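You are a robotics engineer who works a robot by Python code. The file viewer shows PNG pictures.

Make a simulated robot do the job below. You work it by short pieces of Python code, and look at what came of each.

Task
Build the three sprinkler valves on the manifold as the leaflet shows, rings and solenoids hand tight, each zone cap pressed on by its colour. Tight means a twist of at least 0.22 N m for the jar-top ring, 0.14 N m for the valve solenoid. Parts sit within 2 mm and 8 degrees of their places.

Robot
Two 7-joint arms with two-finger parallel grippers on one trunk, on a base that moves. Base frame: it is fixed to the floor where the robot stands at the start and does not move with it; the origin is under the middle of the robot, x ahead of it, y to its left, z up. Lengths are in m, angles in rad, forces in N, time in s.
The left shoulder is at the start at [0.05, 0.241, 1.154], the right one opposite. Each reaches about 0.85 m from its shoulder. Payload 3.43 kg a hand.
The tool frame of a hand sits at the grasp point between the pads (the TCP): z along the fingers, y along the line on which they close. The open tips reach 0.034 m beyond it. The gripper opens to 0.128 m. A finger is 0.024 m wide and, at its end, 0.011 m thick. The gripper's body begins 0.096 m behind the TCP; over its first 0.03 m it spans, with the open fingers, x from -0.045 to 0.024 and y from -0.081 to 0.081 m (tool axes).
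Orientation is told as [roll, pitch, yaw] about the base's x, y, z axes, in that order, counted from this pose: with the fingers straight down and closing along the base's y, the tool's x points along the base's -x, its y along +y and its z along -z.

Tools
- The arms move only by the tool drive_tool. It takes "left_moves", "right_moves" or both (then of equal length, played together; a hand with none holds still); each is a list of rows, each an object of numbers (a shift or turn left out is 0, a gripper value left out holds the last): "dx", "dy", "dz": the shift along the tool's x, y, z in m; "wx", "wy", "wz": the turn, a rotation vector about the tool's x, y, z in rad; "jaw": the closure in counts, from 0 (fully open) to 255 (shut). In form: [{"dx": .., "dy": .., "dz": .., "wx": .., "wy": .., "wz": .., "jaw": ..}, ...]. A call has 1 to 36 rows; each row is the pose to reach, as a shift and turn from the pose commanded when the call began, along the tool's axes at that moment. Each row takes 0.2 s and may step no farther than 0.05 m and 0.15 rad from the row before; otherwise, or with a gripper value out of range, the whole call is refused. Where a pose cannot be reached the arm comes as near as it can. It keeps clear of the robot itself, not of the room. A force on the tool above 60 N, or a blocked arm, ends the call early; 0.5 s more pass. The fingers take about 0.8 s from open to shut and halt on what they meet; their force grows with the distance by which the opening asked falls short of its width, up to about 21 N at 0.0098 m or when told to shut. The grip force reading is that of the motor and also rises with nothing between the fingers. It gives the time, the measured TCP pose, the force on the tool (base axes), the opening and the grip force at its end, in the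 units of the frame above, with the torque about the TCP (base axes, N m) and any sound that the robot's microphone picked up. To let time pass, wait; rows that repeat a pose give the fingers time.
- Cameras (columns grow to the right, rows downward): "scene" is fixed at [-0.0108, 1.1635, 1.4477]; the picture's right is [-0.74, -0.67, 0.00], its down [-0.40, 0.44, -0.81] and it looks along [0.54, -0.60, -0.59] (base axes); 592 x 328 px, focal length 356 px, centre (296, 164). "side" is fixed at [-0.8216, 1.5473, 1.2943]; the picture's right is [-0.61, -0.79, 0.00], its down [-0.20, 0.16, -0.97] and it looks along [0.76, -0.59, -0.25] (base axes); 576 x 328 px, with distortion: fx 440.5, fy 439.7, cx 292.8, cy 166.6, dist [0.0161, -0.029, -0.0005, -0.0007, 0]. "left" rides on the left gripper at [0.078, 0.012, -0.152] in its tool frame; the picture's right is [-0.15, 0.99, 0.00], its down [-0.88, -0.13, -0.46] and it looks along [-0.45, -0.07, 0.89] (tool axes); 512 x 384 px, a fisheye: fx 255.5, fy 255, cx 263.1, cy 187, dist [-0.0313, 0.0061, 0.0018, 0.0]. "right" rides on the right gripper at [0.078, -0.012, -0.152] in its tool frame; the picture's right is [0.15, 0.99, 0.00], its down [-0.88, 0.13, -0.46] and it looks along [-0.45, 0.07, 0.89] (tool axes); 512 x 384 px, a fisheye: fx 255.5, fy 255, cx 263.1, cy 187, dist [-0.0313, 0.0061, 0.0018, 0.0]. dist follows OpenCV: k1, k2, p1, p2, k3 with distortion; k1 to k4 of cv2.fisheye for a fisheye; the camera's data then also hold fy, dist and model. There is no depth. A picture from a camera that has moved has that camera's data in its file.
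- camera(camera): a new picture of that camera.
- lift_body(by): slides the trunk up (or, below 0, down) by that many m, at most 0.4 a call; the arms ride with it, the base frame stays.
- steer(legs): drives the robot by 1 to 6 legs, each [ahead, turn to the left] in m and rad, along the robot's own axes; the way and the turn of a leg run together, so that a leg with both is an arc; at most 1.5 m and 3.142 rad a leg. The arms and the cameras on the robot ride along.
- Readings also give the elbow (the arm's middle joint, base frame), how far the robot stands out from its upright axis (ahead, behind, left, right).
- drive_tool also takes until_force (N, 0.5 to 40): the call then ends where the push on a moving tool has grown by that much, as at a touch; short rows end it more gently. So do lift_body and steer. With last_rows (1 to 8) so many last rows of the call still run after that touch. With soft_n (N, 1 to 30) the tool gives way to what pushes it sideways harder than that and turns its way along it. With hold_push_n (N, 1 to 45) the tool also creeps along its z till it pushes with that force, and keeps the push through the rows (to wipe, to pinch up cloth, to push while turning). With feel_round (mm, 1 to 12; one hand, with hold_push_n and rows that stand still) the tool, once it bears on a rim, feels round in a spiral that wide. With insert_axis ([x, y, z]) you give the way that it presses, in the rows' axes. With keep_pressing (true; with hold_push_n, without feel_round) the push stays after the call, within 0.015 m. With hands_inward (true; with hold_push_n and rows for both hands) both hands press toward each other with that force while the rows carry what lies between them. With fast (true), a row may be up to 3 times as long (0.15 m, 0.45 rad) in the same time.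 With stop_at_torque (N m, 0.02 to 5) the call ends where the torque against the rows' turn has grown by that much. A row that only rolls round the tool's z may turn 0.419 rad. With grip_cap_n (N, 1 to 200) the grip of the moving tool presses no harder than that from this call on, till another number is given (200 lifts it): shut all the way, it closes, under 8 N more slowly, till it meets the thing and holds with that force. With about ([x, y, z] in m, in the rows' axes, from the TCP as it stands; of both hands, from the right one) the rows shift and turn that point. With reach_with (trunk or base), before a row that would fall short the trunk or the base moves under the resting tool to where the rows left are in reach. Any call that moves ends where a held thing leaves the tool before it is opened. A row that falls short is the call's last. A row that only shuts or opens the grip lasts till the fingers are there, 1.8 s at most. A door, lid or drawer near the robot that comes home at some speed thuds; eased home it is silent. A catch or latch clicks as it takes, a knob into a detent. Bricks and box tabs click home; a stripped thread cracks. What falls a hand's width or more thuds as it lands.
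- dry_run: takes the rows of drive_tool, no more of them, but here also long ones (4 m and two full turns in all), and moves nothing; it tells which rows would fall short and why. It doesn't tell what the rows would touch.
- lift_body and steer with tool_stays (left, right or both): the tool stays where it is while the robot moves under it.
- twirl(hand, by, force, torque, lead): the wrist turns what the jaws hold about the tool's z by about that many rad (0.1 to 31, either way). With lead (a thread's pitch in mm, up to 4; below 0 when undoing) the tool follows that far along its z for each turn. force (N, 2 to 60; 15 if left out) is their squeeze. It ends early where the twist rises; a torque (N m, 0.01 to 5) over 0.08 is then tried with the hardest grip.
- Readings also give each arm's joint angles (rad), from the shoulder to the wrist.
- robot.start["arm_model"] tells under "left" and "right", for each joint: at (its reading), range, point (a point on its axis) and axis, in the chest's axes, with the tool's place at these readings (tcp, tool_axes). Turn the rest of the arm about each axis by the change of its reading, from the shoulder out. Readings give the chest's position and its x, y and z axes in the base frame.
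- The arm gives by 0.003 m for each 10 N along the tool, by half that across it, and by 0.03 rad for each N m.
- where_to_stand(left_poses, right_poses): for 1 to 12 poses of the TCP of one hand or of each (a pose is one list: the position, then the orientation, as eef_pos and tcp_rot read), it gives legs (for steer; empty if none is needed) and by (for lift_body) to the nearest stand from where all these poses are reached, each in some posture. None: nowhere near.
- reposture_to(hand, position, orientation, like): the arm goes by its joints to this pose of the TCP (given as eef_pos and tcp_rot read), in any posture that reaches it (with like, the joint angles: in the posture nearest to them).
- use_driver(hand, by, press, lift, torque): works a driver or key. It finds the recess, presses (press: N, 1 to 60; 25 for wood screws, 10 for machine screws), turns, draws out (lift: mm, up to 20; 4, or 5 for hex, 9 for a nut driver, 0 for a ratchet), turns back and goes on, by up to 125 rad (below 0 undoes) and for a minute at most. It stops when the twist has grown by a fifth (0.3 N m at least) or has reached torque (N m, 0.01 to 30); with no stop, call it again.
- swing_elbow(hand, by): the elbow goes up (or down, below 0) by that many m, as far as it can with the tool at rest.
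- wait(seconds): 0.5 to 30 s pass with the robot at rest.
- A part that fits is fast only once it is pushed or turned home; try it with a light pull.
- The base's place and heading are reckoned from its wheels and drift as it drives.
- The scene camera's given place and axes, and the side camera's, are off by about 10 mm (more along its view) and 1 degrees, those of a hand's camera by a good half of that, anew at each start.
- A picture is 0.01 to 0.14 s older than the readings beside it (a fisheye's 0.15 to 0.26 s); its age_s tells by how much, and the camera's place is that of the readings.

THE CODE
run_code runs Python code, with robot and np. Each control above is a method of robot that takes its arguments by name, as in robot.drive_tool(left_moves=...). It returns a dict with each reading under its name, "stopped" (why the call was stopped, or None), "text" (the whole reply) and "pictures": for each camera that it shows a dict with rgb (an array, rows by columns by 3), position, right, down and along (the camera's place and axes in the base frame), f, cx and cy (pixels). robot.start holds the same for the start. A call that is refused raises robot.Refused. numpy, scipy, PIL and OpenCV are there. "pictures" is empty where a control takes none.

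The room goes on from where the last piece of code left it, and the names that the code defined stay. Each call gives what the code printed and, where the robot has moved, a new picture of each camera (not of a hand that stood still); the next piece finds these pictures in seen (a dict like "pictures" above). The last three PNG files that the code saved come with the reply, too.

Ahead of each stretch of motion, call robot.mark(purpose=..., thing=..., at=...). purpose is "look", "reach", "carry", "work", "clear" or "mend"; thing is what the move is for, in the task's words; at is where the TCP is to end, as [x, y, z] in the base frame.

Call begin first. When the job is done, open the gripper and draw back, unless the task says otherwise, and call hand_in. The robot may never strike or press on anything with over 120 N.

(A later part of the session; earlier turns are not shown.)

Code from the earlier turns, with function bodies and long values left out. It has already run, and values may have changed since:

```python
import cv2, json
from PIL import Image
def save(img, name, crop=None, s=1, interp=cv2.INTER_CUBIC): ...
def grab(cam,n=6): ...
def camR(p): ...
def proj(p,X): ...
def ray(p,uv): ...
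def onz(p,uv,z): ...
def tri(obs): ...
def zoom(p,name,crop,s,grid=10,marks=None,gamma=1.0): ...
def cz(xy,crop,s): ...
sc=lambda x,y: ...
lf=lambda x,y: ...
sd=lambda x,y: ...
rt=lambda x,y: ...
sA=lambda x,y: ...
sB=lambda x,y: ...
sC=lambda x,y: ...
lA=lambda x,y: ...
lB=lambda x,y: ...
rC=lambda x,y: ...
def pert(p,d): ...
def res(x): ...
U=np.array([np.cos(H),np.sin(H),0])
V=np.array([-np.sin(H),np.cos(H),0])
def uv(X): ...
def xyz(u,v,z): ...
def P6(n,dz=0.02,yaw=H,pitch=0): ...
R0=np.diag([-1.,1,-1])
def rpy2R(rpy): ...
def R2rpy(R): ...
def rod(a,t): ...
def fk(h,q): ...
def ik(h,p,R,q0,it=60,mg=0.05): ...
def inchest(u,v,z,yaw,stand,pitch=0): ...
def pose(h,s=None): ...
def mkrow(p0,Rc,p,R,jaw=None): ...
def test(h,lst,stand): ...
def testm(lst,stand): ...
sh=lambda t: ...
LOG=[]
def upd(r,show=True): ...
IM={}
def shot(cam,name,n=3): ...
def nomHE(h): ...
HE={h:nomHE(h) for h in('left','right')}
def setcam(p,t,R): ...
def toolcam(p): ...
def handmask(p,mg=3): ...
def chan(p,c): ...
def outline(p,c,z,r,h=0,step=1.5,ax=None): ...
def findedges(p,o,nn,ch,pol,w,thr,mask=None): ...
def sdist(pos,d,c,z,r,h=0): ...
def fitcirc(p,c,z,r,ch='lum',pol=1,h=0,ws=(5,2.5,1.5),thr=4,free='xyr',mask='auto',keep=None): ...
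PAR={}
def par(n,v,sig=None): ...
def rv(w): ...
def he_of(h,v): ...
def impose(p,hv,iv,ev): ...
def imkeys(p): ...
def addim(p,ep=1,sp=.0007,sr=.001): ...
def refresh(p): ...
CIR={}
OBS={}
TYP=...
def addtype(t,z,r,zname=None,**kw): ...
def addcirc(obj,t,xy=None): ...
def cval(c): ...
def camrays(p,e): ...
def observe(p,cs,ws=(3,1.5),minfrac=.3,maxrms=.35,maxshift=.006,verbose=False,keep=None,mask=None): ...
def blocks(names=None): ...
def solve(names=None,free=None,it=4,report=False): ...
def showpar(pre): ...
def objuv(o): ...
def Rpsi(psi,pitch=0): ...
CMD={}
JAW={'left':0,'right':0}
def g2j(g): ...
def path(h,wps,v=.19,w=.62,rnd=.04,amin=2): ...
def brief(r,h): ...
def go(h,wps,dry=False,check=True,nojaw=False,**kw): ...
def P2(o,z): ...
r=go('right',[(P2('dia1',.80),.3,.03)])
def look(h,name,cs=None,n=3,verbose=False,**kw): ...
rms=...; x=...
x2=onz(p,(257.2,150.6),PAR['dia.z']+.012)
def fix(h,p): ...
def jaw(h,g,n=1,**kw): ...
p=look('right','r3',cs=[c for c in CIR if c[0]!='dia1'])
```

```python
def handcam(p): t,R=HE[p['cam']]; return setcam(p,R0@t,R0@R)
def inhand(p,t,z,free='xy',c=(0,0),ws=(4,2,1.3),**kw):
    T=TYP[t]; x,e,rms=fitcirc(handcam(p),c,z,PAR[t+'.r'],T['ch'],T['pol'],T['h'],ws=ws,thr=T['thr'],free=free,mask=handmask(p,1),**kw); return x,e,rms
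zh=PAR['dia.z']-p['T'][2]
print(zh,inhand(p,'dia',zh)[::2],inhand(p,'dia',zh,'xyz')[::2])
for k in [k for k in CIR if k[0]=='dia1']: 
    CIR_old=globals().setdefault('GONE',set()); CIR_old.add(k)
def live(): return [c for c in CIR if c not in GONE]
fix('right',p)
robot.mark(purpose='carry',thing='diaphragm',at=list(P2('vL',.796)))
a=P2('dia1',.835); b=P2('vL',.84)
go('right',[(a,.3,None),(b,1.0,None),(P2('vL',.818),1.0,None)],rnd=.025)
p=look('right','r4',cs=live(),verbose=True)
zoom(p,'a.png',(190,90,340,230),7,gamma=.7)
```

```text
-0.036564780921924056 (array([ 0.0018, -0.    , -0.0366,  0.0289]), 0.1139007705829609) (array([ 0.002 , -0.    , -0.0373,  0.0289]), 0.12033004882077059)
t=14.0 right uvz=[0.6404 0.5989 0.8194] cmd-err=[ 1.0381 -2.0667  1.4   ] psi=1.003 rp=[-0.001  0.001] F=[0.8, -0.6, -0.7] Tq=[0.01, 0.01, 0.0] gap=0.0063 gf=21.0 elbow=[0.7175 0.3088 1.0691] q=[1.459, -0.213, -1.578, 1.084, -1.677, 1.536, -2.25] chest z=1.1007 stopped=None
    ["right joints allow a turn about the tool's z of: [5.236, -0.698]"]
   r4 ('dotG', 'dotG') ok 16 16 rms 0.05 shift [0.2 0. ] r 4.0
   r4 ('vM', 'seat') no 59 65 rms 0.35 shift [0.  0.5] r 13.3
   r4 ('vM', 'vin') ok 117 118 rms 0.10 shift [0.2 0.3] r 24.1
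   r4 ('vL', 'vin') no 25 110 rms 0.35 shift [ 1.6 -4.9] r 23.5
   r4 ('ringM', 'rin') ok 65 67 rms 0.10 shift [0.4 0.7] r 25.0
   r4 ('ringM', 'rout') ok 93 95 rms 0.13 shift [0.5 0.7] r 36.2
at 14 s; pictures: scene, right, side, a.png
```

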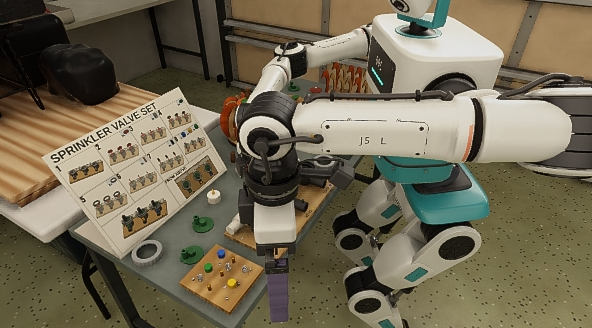

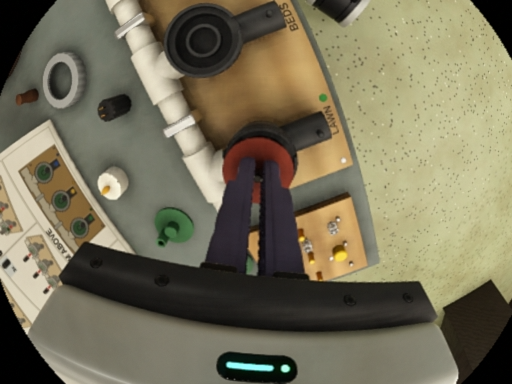

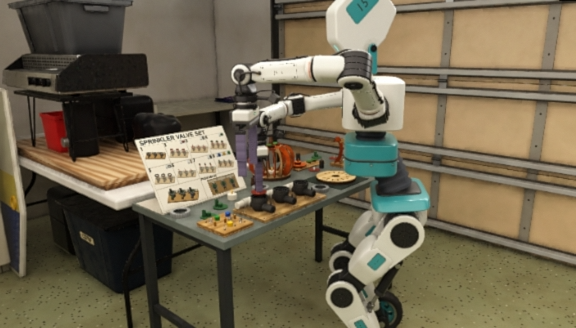

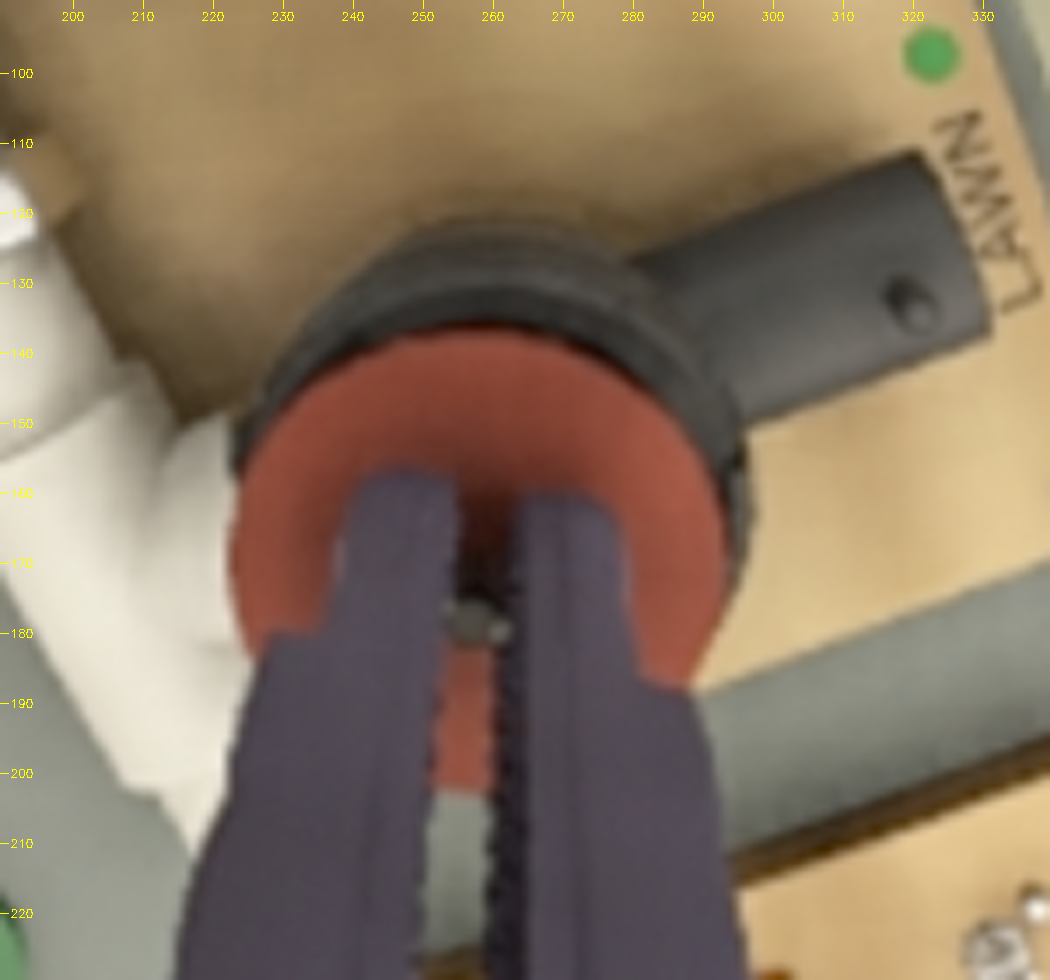

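```python
def ortho(p,c,e1,e2,half,res,name=None,gamma=.7):
    hx,hy=(half,half) if np.isscalar(half) else half
    a=np.arange(-hx,hx,res); b=np.arange(-hy,hy,res); A,B=np.meshgrid(a,b); X=c+A[...,None]*e1+B[...,None]*e2
    q=proj(p,X.reshape(-1,3)).reshape(A.shape+(2,)).astype(np.float32)
    im=cv2.remap(p['rgb'].astype(np.float32),q[...,0],q[...,1],cv2.INTER_CUBIC); im=(255*(np.clip(im,0,255)/255)**gamma).astype(np.uint8)
    if name: Image.fromarray(im).save(name)
    return im
def top(p,c,half,res,name=None,gamma=.7,circles=()):
    im=ortho(p,np.asarray(c),-V,-U,half,res,None,gamma); n=im.shape[0]/2
    for r_ in circles:
        for a in np.linspace(0,2*np.pi,48,endpoint=False): cv2.circle(im,(int(round(n+r_/res*np.cos(a))),int(round(n+r_/res*np.sin(a)))),1,(0,255,255),-1)
    if name: Image.fromarray(im).save(name)
    return im
observe(p,[('vM','seat')],ws=(2,1.3),maxrms=.5)
solve(it=3,report=4); showpar(['he.r','seat','vin','board','im.r4'])
top(p,P2('vM',.7625),.05,.0001,'a.png',.6,circles=(.0135,.0245,.030,.033))
bl=xyz(.897,.853,.697); br=xyz(.900,.428,.697); tl=xyz(1.047,.853,.96)
e1=(br-bl)/np.linalg.norm(br-bl); e2=-(tl-bl)/np.linalg.norm(tl-bl); LEAF=(bl,e1,e2)
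ortho(p,bl+.30*e1-.085*e2,e1,e2,(.13,.10),.00022,'b.png',.8)
zoom(IM['r2'],'c.png',(400,60,475,150),12,gamma=.6,marks=np.vstack([outline(IM['r2'],P2('vR',0),z,r_,step=3)[0] for z,r_ in[(.7625,.0332),(.7625,.030),(.7586,.0245)]]))
```

```text
[(('fin', 'right'), np.float64(2.15)), (('fin', 'right'), np.float64(2.11)), (('fin', 'right'), np.float64(1.02)), (('fin', 'left'), np.float64(0.83))]
he.right.0=3.6±0.5; he.right.1=4.8±0.3; he.right.2=1.9±1.0; he.right.3=6.4±0.7; he.right.4=0.0±0.9; he.right.5=-2.0±1.1; seat.z=757.4±1.1; seat.r=13.5±0.1; vin.z=758.4±1.1; vin.r=24.4±0.1; board.z=708.5±1.1; im.r4.0=0.0±0.4; im.r4.1=-0.2±0.4; im.r4.2=0.0±0.4; im.r4.3=0.0±0.9; im.r4.4=0.6±0.8; im.r4.5=-1.2±0.7
at 14 s; pictures: a.png, b.png, c.png
```

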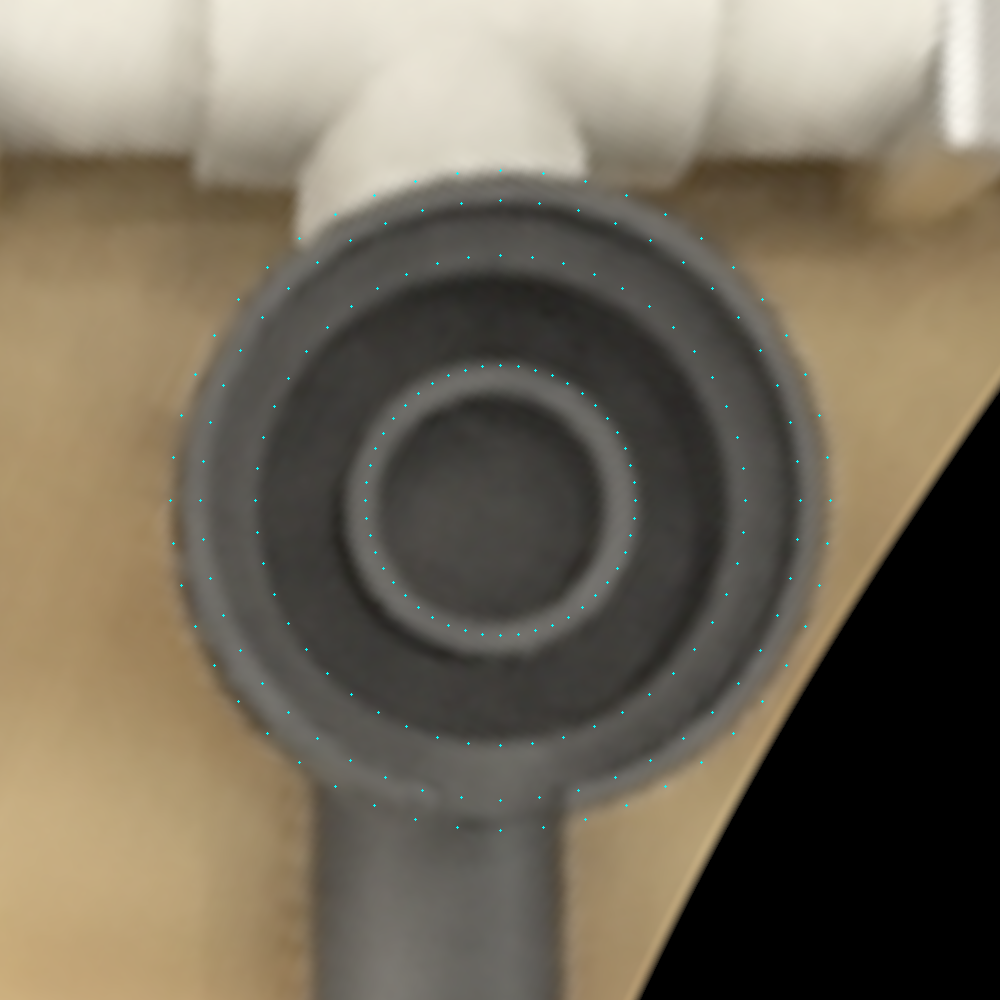

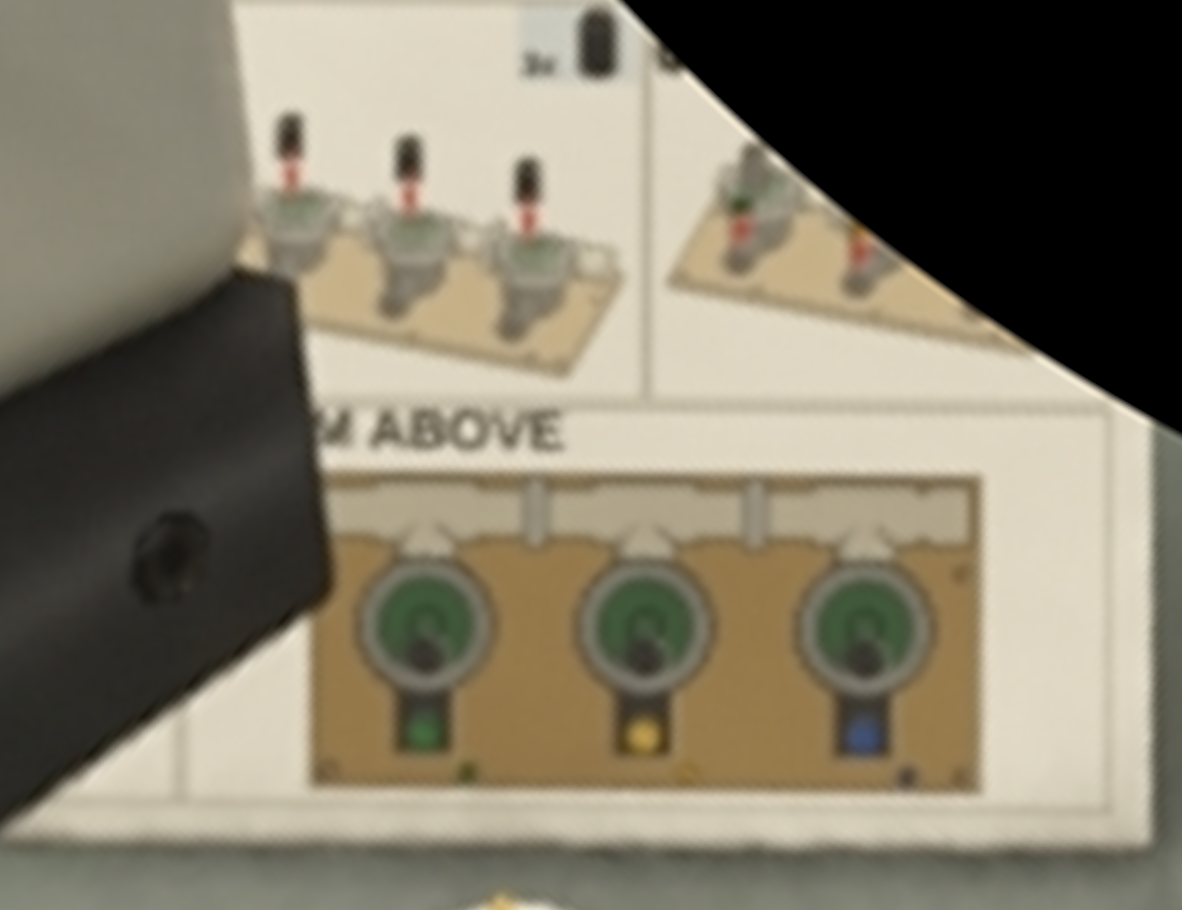

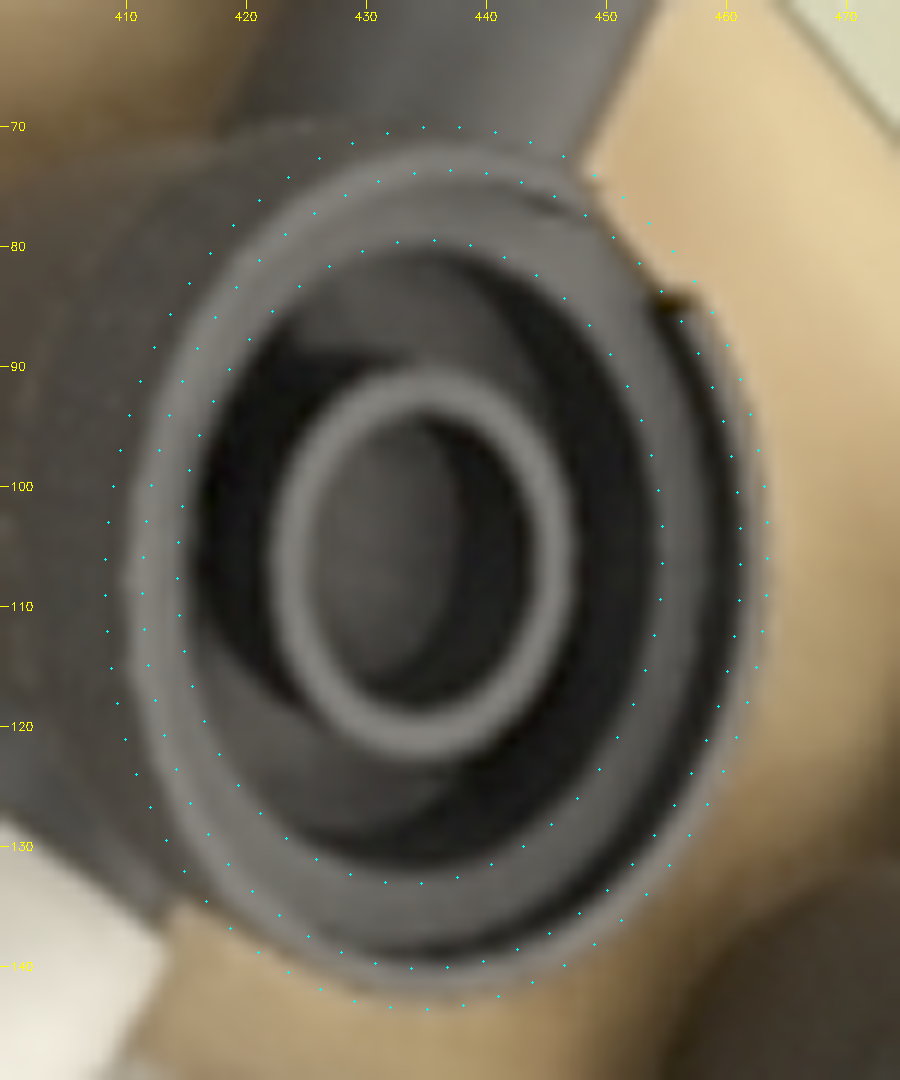

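```python
_obs=observe
def observe(p,cs,**kw):
    out=[]
    for c in cs:
        k=dict(kw)
        if c[1]=='vin':
            d=np.r_[cval(c)[:3]]-p['position']; ang=np.arctan2(np.hypot(*d[:2]),-d[2])
            if ang>.5:
                cpx=proj(p,cval(c)[:3]); dv=(proj(p,cval(c)[:3]+.001*np.r_[d[:2]/np.hypot(*d[:2]),0])-cpx)[0]; dv/=np.linalg.norm(dv)
                k['keep']=lambda e,nn,dv=dv:nn@dv>-.35
        if c[1]=='seat': k['maxrms']=.45
        out+=_obs(p,[c],**k)
    return out
for n in('r0','l0','r1','l1','r2','r3'): observe(IM[n],[c for c in CIR if c[1]=='vin'],ws=(1.5,1.2))
solve(it=3); showpar(['seat','vin'])
def held(p,x): return p['T']+p['RT']@R0@np.r_[x[:3]]
x,e,rms=inhand(p,'dia',-.0368); print('inhand',x,rms); c=held(p,x); print('disc',uv(c),'valve',objuv('vL'))
fix('right',p)
def nudge(h,d,z=None,**kw):
    t=CMD[h][0]+np.r_[d[:2],0]
    if z is not None: t[2]=z
    return go(h,[(t,None,None)],**kw)
nudge('right',P2('vL',0)-c,.805,v=.04)
def chk(h,name,t,zh,tgt,zoomit=True,excl=(),ws=(4,2,1.3)):
    p=look(h,name,cs=[c for c in live() if c[0]!=tgt and c[0] not in excl]); solve(names=[name],free=lambda k:k.startswith('im.'),it=3)
    x,e,rms=inhand(p,t,zh,ws=ws); c=held(p,x); d=P2(tgt,0)-c
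    print(name,'feat',[k[1] for k in OBS if k[0]==name],'\n TCP',uv(p['T']),'true-cmd',(uv(p['T']-CMD[h][0])*1e3).round(1),'inhand',(x[:2]*1e3).round(1),'rms %.2f'%rms,'z %.4f'%c[2],'to go (u,v) mm',(uv(d)[:2]*1e3).round(2))
    fix(h,p); return p,d
p,d=chk('right','r5','dia',-.0368,'vL')
zoom(p,'a.png',(205,115,310,215),10,gamma=.6,marks=np.vstack([outline(p,P2('vL',0),z,r_,step=4)[0] for z,r_ in[(.7635,.0322)]]))
```

```text
seat.z=757.4±1.1; seat.r=13.5±0.1; vin.z=758.2±1.1; vin.r=24.3±0.1
inhand [ 0.0017  0.     -0.0368  0.0289] 0.16909344680642152
disc [0.6418 0.6004 0.7825] valve [0.6398 0.6011]
t=14.9 right uvz=[0.6393 0.6003 0.8056] cmd-err=[0.3547 0.6898 0.6   ] psi=1.002 rp=[-0.002 -0.   ] F=[0.7, 0.4, -0.8] Tq=[-0.02, 0.01, -0.02] gap=0.0063 gf=20.9 elbow=[0.7161 0.3102 1.0607] q=[1.436, -0.223, -1.595, 1.068, -1.691, 1.515, -2.253] chest z=1.1007 stopped=None
    ["right joints allow a turn about the tool's z of: [5.236, -0.698]"]
r5 feat [('dotG', 'dotG'), ('vM', 'seat'), ('vM', 'vin'), ('ringM', 'rin'), ('ringM', 'rout')] 
 TCP [0.6395 0.6004 0.8059] true-cmd [0.7 0.7 0.9] inhand [ 1.7 -0. ] rms 0.16 z 0.7691 to go (u,v) mm [-0.8  -0.64]
at 15 s; pictures: scene, right, side, a.png
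```

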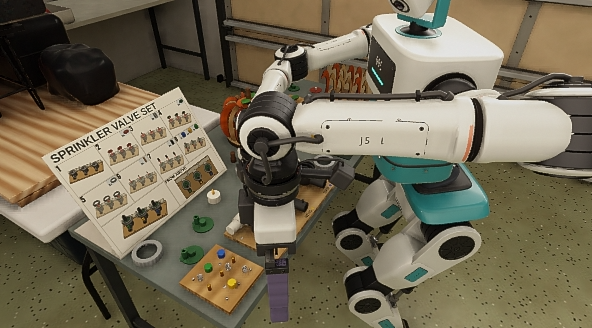

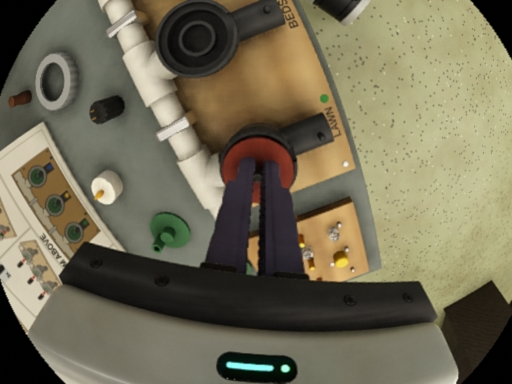

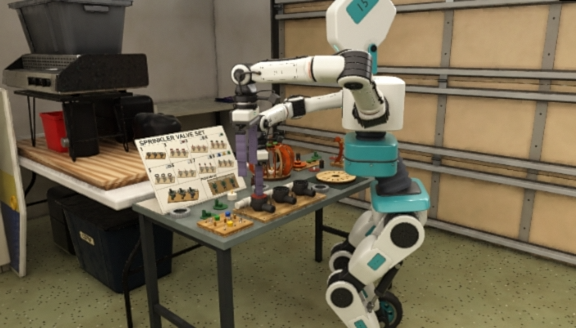

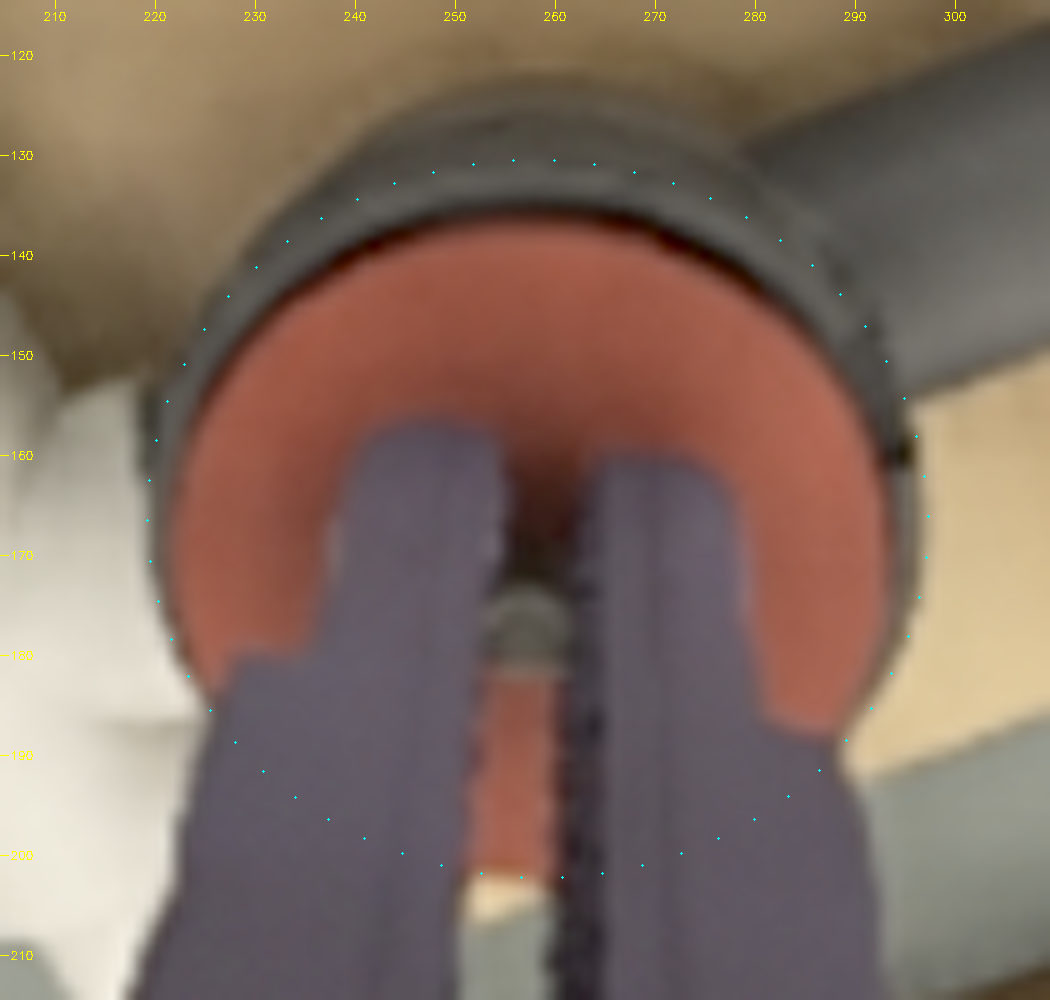

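```python
def press(h,d,z,step=.0012,lat=2,pre=0,**kw):
    p0,Rc=CMD[h]; t=p0+np.r_[d[:2],0]; n=int(np.ceil((t[2]-pre-z)/step))
    W=[p0+(t-p0-[0,0,pre])*(i+1)/lat for i in range(lat)]+[np.r_[t[:2],t[2]-pre+(z-t[2]+pre)*(i+1)/n] for i in range(n)]
    r=upd(robot.drive_tool(**{h+'_moves':[mkrow(p0,Rc,w,Rc) for w in W]},**kw),False); CMD[h][0]=W[-1].copy(); brief(r,h)
    if r['stopped']: CMD[h][0]=np.r_[W[-1][:2],pose(h)[0][2]]
    return r
press('right',d,.793,pre=.001,until_force=3)
p,d=chk('right','r6','dia',-.0368,'vL')
zoom(p,'a.png',(205,115,310,215),10,gamma=.6)
```

```text
t=16.5 right uvz=[0.6375 0.6014 0.8033] cmd-err=[-1.5308  1.3887 10.3   ] psi=1.002 rp=[-0.     0.001] F=[0.0, 0.1, 0.0] Tq=[0.01, -0.03, 0.0] gap=0.0063 gf=21.2 elbow=[0.7105 0.3139 1.0621] q=[1.433, -0.225, -1.597, 1.066, -1.691, 1.513, -2.251] chest z=1.1007 stopped=stopped in row 6 (right hand): the force on the tool changed by as much as was asked; the commanded pose now lies on the row's line, as far along as the tool got
    ["right joints allow a turn about the tool's z of: [5.236, -0.698]", "stopped in row 6 (right hand): the force on the tool changed by as much as was asked; the commanded pose now lies on the row's line, as far along as the tool got"]
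r6 feat [('dotG', 'dotG'), ('vM', 'seat'), ('vM', 'vin'), ('ringM', 'rin'), ('ringM', 'rout')] 
 TCP [0.6383 0.6001 0.8025] true-cmd [-0.5  0.3 -0.8] inhand [ 1.9 -0.1] rms 0.19 z 0.7657 to go (u,v) mm [ 0.39 -0.41]
at 17 s; pictures: scene, side, a.png
```

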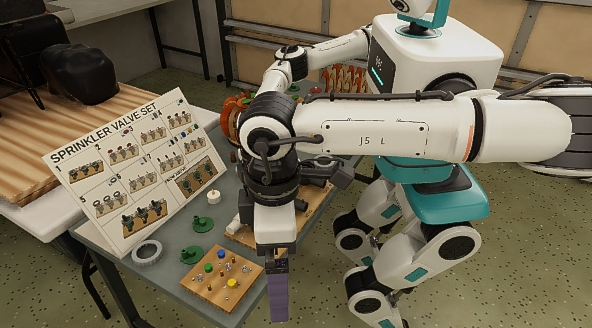

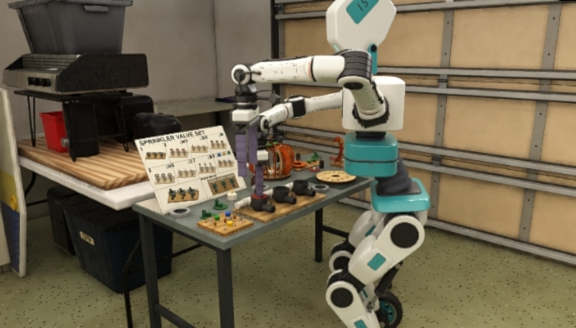

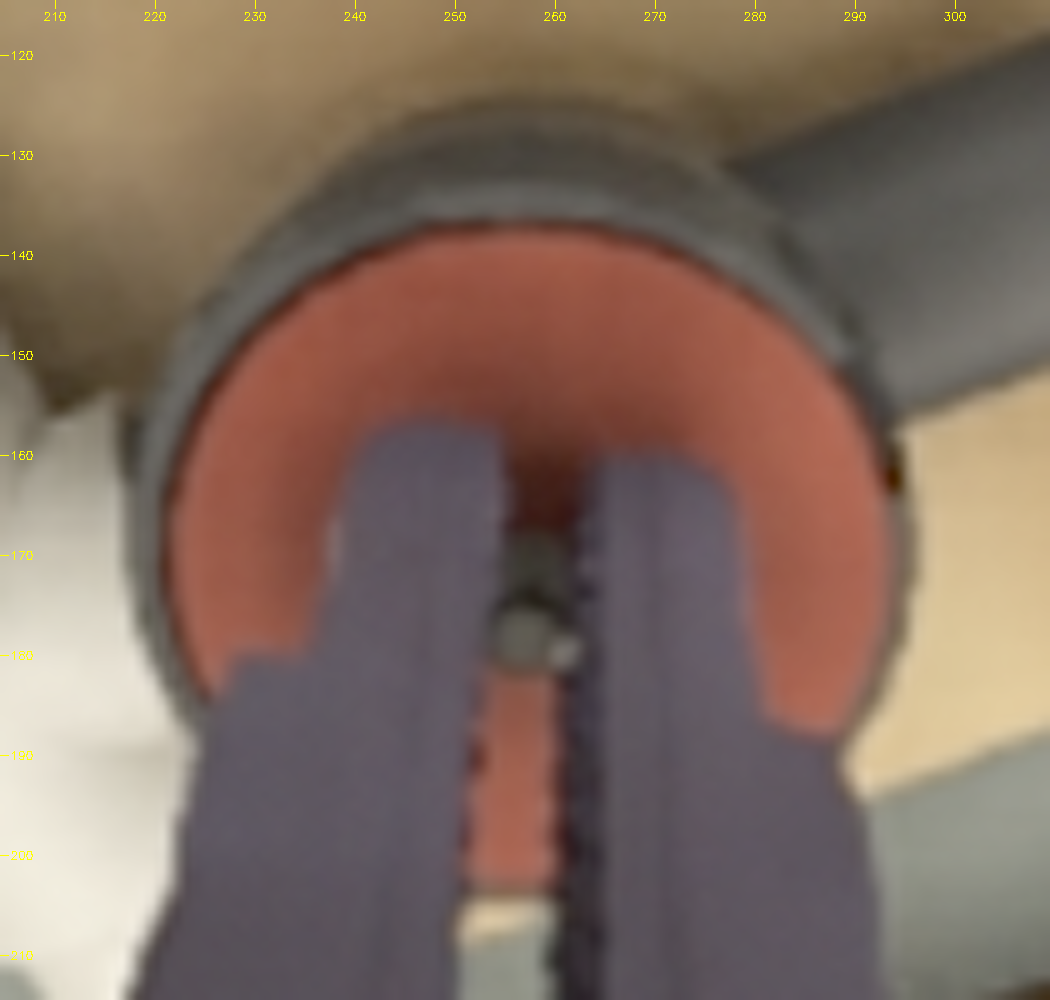

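```python
addtype('lipo',.7635,.0322,'lip.z',ch='lum',pol=-1,h=0,thr=14); addtype('lipn',.7635,.0322,'lip.z',ch='lum',pol=1,h=0,thr=3.5)
for v_ in('vR','vM','vL'):
    addcirc(v_,'lipo'); addcirc(v_,'lipn'); CIR[(v_,'lipn')][3]='lipo.r'
def fardir(p,X):
    d=X-p['position']; dv=(proj(p,X+.001*np.r_[d[:2]/np.hypot(*d[:2]),0])-proj(p,X))[0]; return dv/np.linalg.norm(dv),np.arctan2(np.hypot(*d[:2]),-d[2])
def rawobs(p,c,keep,w=1.5,mask=None,minn=8,sig=.2):
    T=TYP[c[1]]; v=cval(c); m=handmask(p,1) if mask is None else mask
    o,nn=outline(p,v[:2],v[2],v[3],T['h'],step=1.2); k=keep(o,nn); OBS.pop((p['name'],c),None)
    if k.sum()<minn: return 0
    e,nn=findedges(p,o[k],nn[k],T['ch'],T['pol'],w,T['thr'],m)
    if len(e)<minn: return 0
    sc_=np.abs(sdist(p['position'],ray(p,e+.5*nn),v[:2],v[2],v[3],T['h'])-sdist(p['position'],ray(p,e-.5*nn),v[:2],v[2],v[3],T['h']))
    OBS[(p['name'],c)]=dict(d=camrays(p,e),sc=sc_,e=e,sig=sig*np.sqrt(max(1,len(e)/10))); return len(e)
def lipobs(p,vs,w=1.5):
    out=[]
    for v_ in vs:
        X=P2(v_,PAR['lip.z']); dist=np.linalg.norm(X-p['position']); cc=camR(p).T@(X-p['position'])
        if dist>.40 or cc[2]<.45*dist: continue
        dv,ang=fardir(p,X)
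        def notch(o):
            a=onz(p,o,X[2])-X; return ~((a@U<0)&(np.abs(a@V)<.014))
        n1=rawobs(p,(v_,'lipo'),lambda o,nn:(nn@dv>-.1)&notch(o),w) if ang>.15 else 0
        n2=rawobs(p,(v_,'lipn'),lambda o,nn:(nn@dv<-.55)&notch(o),w) if ang>.25 else 0
        out.append((v_,n1,n2))
    return out
_obs2=observe
def observe(p,cs,**kw): return _obs2(p,[c for c in cs if c[1] not in('lipo','lipn')],**kw)
for it in range(2):
    for n in('r1','r2','r3','r4','r5','r6'):
        vs=['vR','vM']+(['vL'] if n in('r5','r6') else [])
        o=lipobs(IM[n],vs)
        if it: print(n,o)
    solve(it=3,report=8 if it else False)
showpar(['seat','vin','lip','he.r']); print(PAR['lipo.b'],PAR['lipn.b'])
for o in['vR','vM','vL']: print(o,objuv(o))
for n in('r5','r6'):
    p=IM[n]; x,e,rms=inhand(p,'dia',-.0368); c=held(p,x); d=P2('vL',0)-c; print(n,uv(d)[:2]*1e3,c[2])
zoom(p,'a.png',(205,115,310,215),10,gamma=.6,marks=np.vstack([OBS[k]['e'] for k in OBS if k[0]=='r6' and k[1][0]=='vL']+[e]))
```

```text
r1 [('vR', 48, 16), ('vM', 55, 28)]
r2 [('vR', 21, 61), ('vM', 38, 47)]
r3 [('vR', 42, 76), ('vM', 0, 13)]
r4 [('vR', 0, 0), ('vM', 82, 40)]
r5 [('vM', 56, 48), ('vL', 33, 46)]
r6 [('vM', 56, 43), ('vL', 32, 51)]
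[(('fin', 'right'), np.float64(2.23)), (('fin', 'right'), np.float64(2.08)), (('fin', 'right'), np.float64(0.89)), (('r3', ('vR', 'lipo')), np.float64(0.86)), (('fin', 'left'), np.float64(0.82)), (('r2', ('vR', 'lipo')), np.float64(0.73)), (('r1', ('vM', 'lipo')), np.float64(0.7)), (('fin', 'right'), np.float64(0.68))]
he.right.0=3.5±0.5; he.right.1=4.7±0.2; he.right.2=1.9±0.9; he.right.3=5.9±0.6; he.right.4=0.8±0.8; he.right.5=-2.3±1.1; seat.z=757.4±1.0; seat.r=13.5±0.1; vin.z=758.3±1.0; vin.r=24.3±0.1; lip.z=762.8±1.0; lipo.r=32.7±0.1; lipn.r=32.2±9000.0
-0.2513737174886128 -1.0014624871439046
vR [0.6387 0.3659]
vM [0.6391 0.4834]
vL [0.6397 0.6013]
r5 [-0.5789 -0.6696] 0.7688978583817775
r6 [ 0.6212 -0.4136] 0.7655757513821024
at 17 s; pictures: a.png
```

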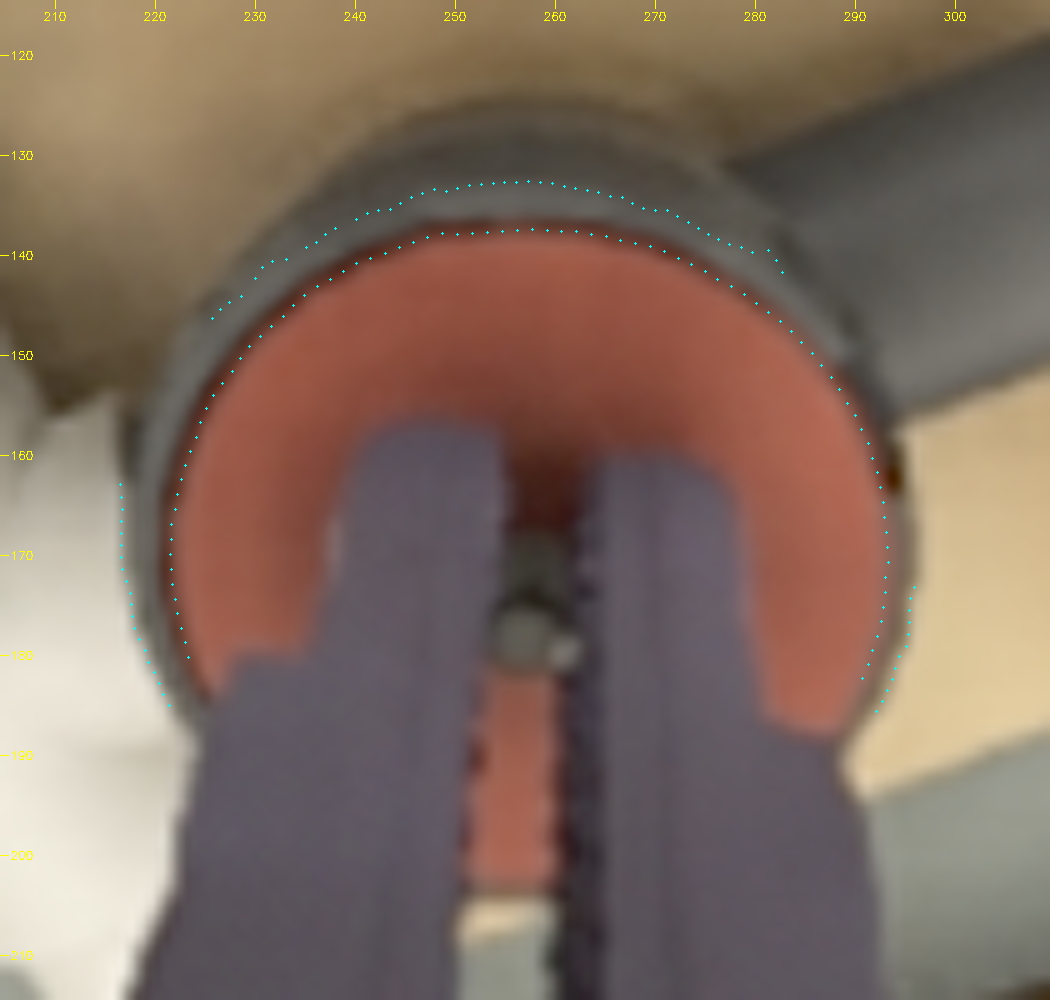

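```python
for v_ in('vR','vM','vL'): CIR[(v_,'lipn')][3]='lipn.r'
PAR['lipn.r']=.0318; PAR['lipn.b']=0
def lipobs(p,vs,w=1.5):
    out=[]
    for v_ in vs:
        X=P2(v_,PAR['lip.z']); dist=np.linalg.norm(X-p['position']); cc=camR(p).T@(X-p['position'])
        OBS.pop((p['name'],(v_,'lipo')),None); OBS.pop((p['name'],(v_,'lipn')),None)
        if dist>.40 or cc[2]<.45*dist: continue
        dv,ang=fardir(p,X)
        def notch(o):
            a=onz(p,o,X[2])-X; return ~((a@U<0)&(np.abs(a@V)<.012))
        n1=rawobs(p,(v_,'lipo'),lambda o,nn:(nn@dv>-.15)&(nn@dv<.45)&notch(o),w) if .25<ang<.6 else 0
        n2=rawobs(p,(v_,'lipn'),lambda o,nn:(nn@dv<-.55)&notch(o),w) if ang>.25 else 0
        out.append((v_,n1,n2))
    return out
for n in('r1','r2','r3','r4','r5','r6'): lipobs(IM[n],['vR','vM']+(['vL'] if n in('r5','r6') else []))
solve(it=3); showpar(['lip'])
p=IM['r6']; x,e,rms=inhand(p,'dia',-.0368); c=held(p,x); d=P2('vL',0)-c; print(uv(d)[:2]*1e3)
def chk(h,name,t,zh,tgt,excl=(),ws=(4,2,1.3),lip=True,**kw):
    p=look(h,name,cs=[c for c in live() if c[0]!=tgt and c[0] not in excl]); f=lambda k:k.startswith('im.')
    solve(names=[name],free=f,it=3)
    if lip:
        for i in range(2): lipobs(p,[tgt]); solve(names=[name],free=f,it=2)
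    x,e,rms=inhand(p,t,zh,ws=ws,**kw); c=held(p,x); d=P2(tgt,0)-c; p['he']=e
    print(name,'feat',[k[1][0]+'.'+k[1][1] for k in OBS if k[0]==name],'\n TCP',uv(p['T']),'true-cmd',(uv(p['T']-CMD[h][0])*1e3).round(1),'inhand',(x[:2]*1e3).round(1),'rms %.2f'%rms,'z %.4f'%c[2],'to go (u,v) mm',(uv(d)[:2]*1e3).round(2))
    fix(h,p); return p,d
fix('right',p)
press('right',d,.793,pre=-.0003,until_force=3)
p,d=chk('right','r7','dia',-.0368,'vL')
zoom(p,'a.png',(205,115,310,215),10,gamma=.6)
```

```text
lip.z=763.4±1.0; lipo.r=32.8±0.1; lipn.r=31.7±0.1
[ 0.5217 -0.5644]
t=18.1 right uvz=[0.6376 0.601  0.8045] cmd-err=[-1.3001  1.0356 11.5   ] psi=1.002 rp=[0. 0.] F=[0.4, -0.3, 0.9] Tq=[0.0, 0.0, 0.01] gap=0.0063 gf=20.8 elbow=[0.7152 0.3124 1.0623] q=[1.433, -0.223, -1.597, 1.072, -1.691, 1.513, -2.248] chest z=1.1007 stopped=stopped in row 5 (right hand): the force on the tool changed by as much as was asked; the commanded pose now lies on the row's line, as far along as the tool got
    ["right joints allow a turn about the tool's z of: [5.236, -0.698]", "stopped in row 5 (right hand): the force on the tool changed by as much as was asked; the commanded pose now lies on the row's line, as far along as the tool got"]
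r7 feat ['dotG.dotG', 'vM.seat', 'vM.vin', 'ringM.rin', 'ringM.rout', 'vL.lipo', 'vL.lipn'] 
 TCP [0.6377 0.5997 0.8029] true-cmd [-1.   0.  -1.6] inhand [ 1.9 -0.1] rms 0.20 z 0.7661 to go (u,v) mm [ 0.91 -0.14]
at 18 s; pictures: scene, side, a.png
```

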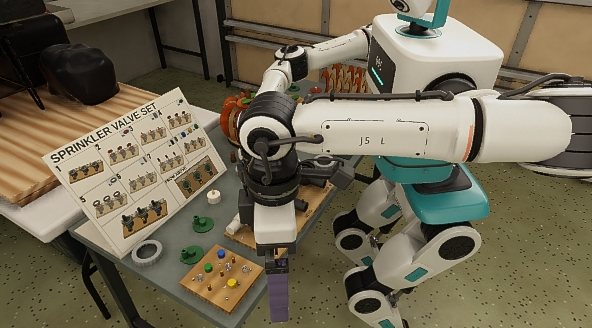

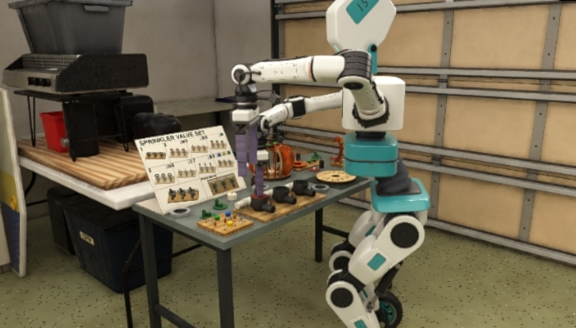

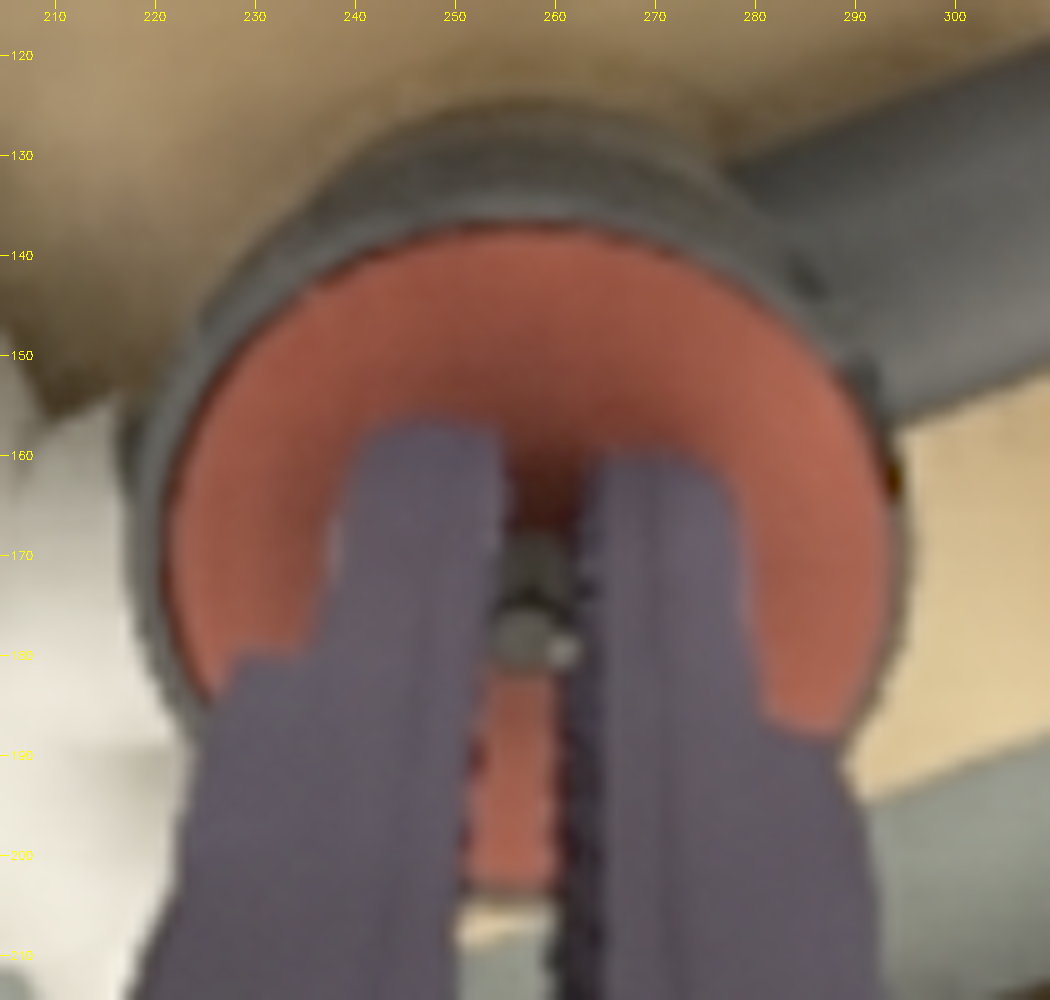

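```python
def shift(h,d,dz=0,n=2,**kw):
    p0,Rc=CMD[h]; t=p0+np.r_[d[:2],dz]
    r=upd(robot.drive_tool(**{h+'_moves':[mkrow(p0,Rc,p0+(t-p0)*(i+1)/n,Rc) for i in range(n)]},**kw),False); CMD[h][0]=t; brief(r,h); return r
shift('right',d,n=1)
p,d=chk('right','r8','dia',-.0368,'vL')
print(LOG[-1])
```

```text
t=18.4 right uvz=[0.6377 0.6011 0.8045] cmd-err=[-1.2601  1.2769  1.6002] psi=1.002 rp=[-0.     0.001] F=[0.4, 0.2, 0.0] Tq=[0.03, 0.01, -0.02] gap=0.0063 gf=20.8 elbow=[0.7152 0.3124 1.0623] q=[1.433, -0.223, -1.597, 1.072, -1.691, 1.513, -2.248] chest z=1.1007 stopped=None
    ["right joints allow a turn about the tool's z of: [5.236, -0.698]"]
r8 feat ['dotG.dotG', 'vM.seat', 'vM.vin', 'ringM.rin', 'ringM.rout', 'vL.lipo', 'vL.lipn'] 
 TCP [0.6378 0.5997 0.8028] true-cmd [-0.9  0.2 -0.1] inhand [ 1.9 -0.1] rms 0.16 z 0.7660 to go (u,v) mm [ 0.91 -0.1 ]
t: 18.4
left_eef_pos: [0.2394, 0.92, 0.994]
left_tcp_rot: [0.001, 0.0, 0.803]
left_force: [0.0, 0.1, 0.1]
left_torque: [-0.02, -0.02, -0.03]
left_finger_gap: 0.1278
left_grasp_force: 0.0
left_joint angles: [-0.281, 2.073, 0.291, 1.686, 2.046, -1.494, 0.243]
left_elbow: [-0.0048, 0.747, 1.2443]
right_eef_pos: [0.4998, 0.7198, 0.8045]
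right_tcp_rot: [0.0, 0.001, 1.21]
right_force: [0.4, 0.2, 0.0]
right_torque: [0.03, 0.01, -0.02]
right_finger_gap: 0.0063
right_grasp_force: 20.8
right_joint angles: [1.433, -0.223, -1.597, 1.072, -1.691, 1.513, -2.248]
right_elbow: [0.6353, 0.4534, 1.0623]
right joints allow a turn about the tool's z of: [5.236, -0.698]
trunk travel left (down, up): [-0.273, 0.129]
robot x, y, heading: [0.2868, 0.3106, 0.797]
stands out: [0.492, 0.28, 0.577, 0.302]
chest position: [0.2825, 0.3103, 1.1007]
chest axes: [[0.6954, 0.7186, 0.0], [-0.7186, 0.6954, 0.0], [0.0, 0.0, 1.0]]
at 18 s; pictures: scene, side
```

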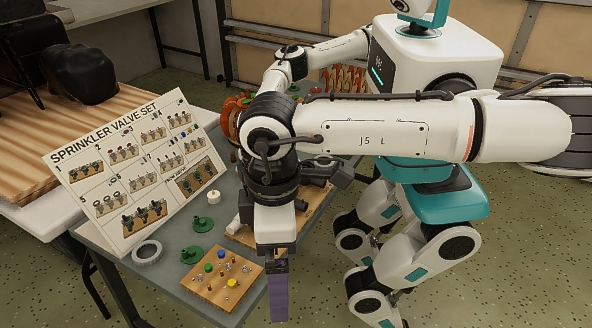

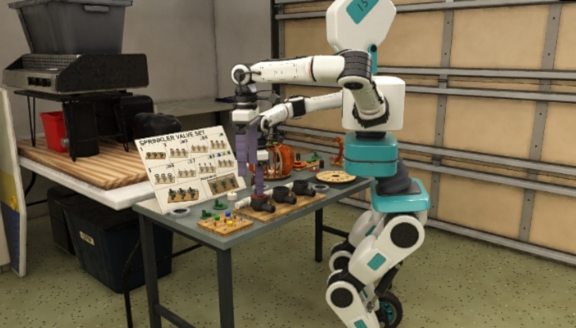

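```python
shift('right',U*.0007,n=2)
p,d=chk('right','r9','dia',-.0368,'vL')
```

```text
t=18.9 right uvz=[0.6387 0.6011 0.8028] cmd-err=[-0.0393  1.3379 -0.0346] psi=1.002 rp=[-0.     0.001] F=[0.1, -0.3, -0.5] Tq=[0.03, 0.02, 0.0] gap=0.0063 gf=21.4 elbow=[0.7154 0.3092 1.0606] q=[1.433, -0.22, -1.597, 1.073, -1.691, 1.511, -2.251] chest z=1.1007 stopped=None
    ["right joints allow a turn about the tool's z of: [5.236, -0.698]"]
r9 feat ['dotG.dotG', 'vM.seat', 'vM.vin', 'ringM.rin', 'ringM.rout', 'vL.lipo', 'vL.lipn'] 
 TCP [0.6378 0.5997 0.8028] true-cmd [-0.7  0.   0. ] inhand [ 1.9 -0.1] rms 0.17 z 0.7660 to go (u,v) mm [ 0.91 -0.13]
at 19 s; pictures: scene, side
```

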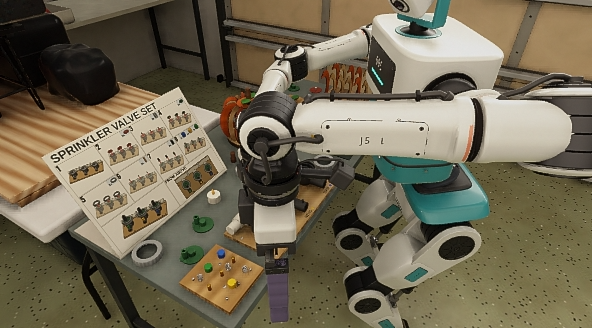

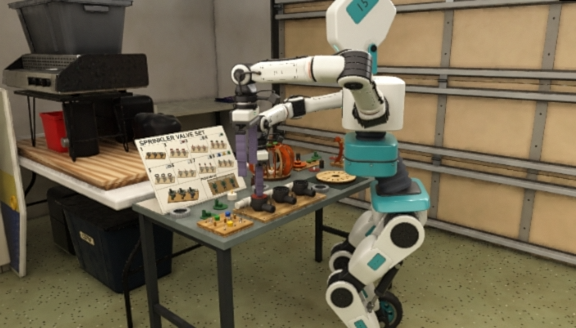

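```python
print([ (n,IM[n]['age_s'],IM[n]['raw'][0]) for n in('r6','r7','r8','r9')])
r=upd(robot.wait(seconds=.5),False); brief(r,'right')
p,d=chk('right','r10','dia',-.0368,'vL'); print(p['age_s'],p['raw'][0])
```

```text
[('r6', 0.179, array([0.4839, 0.6444, 0.9562])), ('r7', 0.179, array([0.4832, 0.6437, 0.9569])), ('r8', 0.182, array([0.4832, 0.6437, 0.9569])), ('r9', 0.182, array([0.4842, 0.6437, 0.9565]))]
t=19.4 right uvz=[0.6387 0.6011 0.8029] cmd-err=[0.6261 1.4755 0.0616] psi=1.002 rp=[0. 0.] F=[-0.6, 1.1, -0.3] Tq=[0.01, -0.01, -0.01] gap=0.0063 gf=21.1 elbow=[0.7154 0.3092 1.0606] q=[1.435, -0.22, -1.597, 1.073, -1.691, 1.511, -2.251] chest z=1.1007 stopped=None
r10 feat ['dotG.dotG', 'vM.seat', 'vM.vin', 'ringM.rin', 'ringM.rout', 'vL.lipo', 'vL.lipn'] 
 TCP [0.6391 0.5994 0.8027] true-cmd [ 1.3 -0.4 -0.1] inhand [1.8 0.1] rms 0.18 z 0.7659 to go (u,v) mm [-0.27  0.2 ]
0.192 [0.4842 0.6437 0.9566]
at 19 s; pictures: scene, side
```

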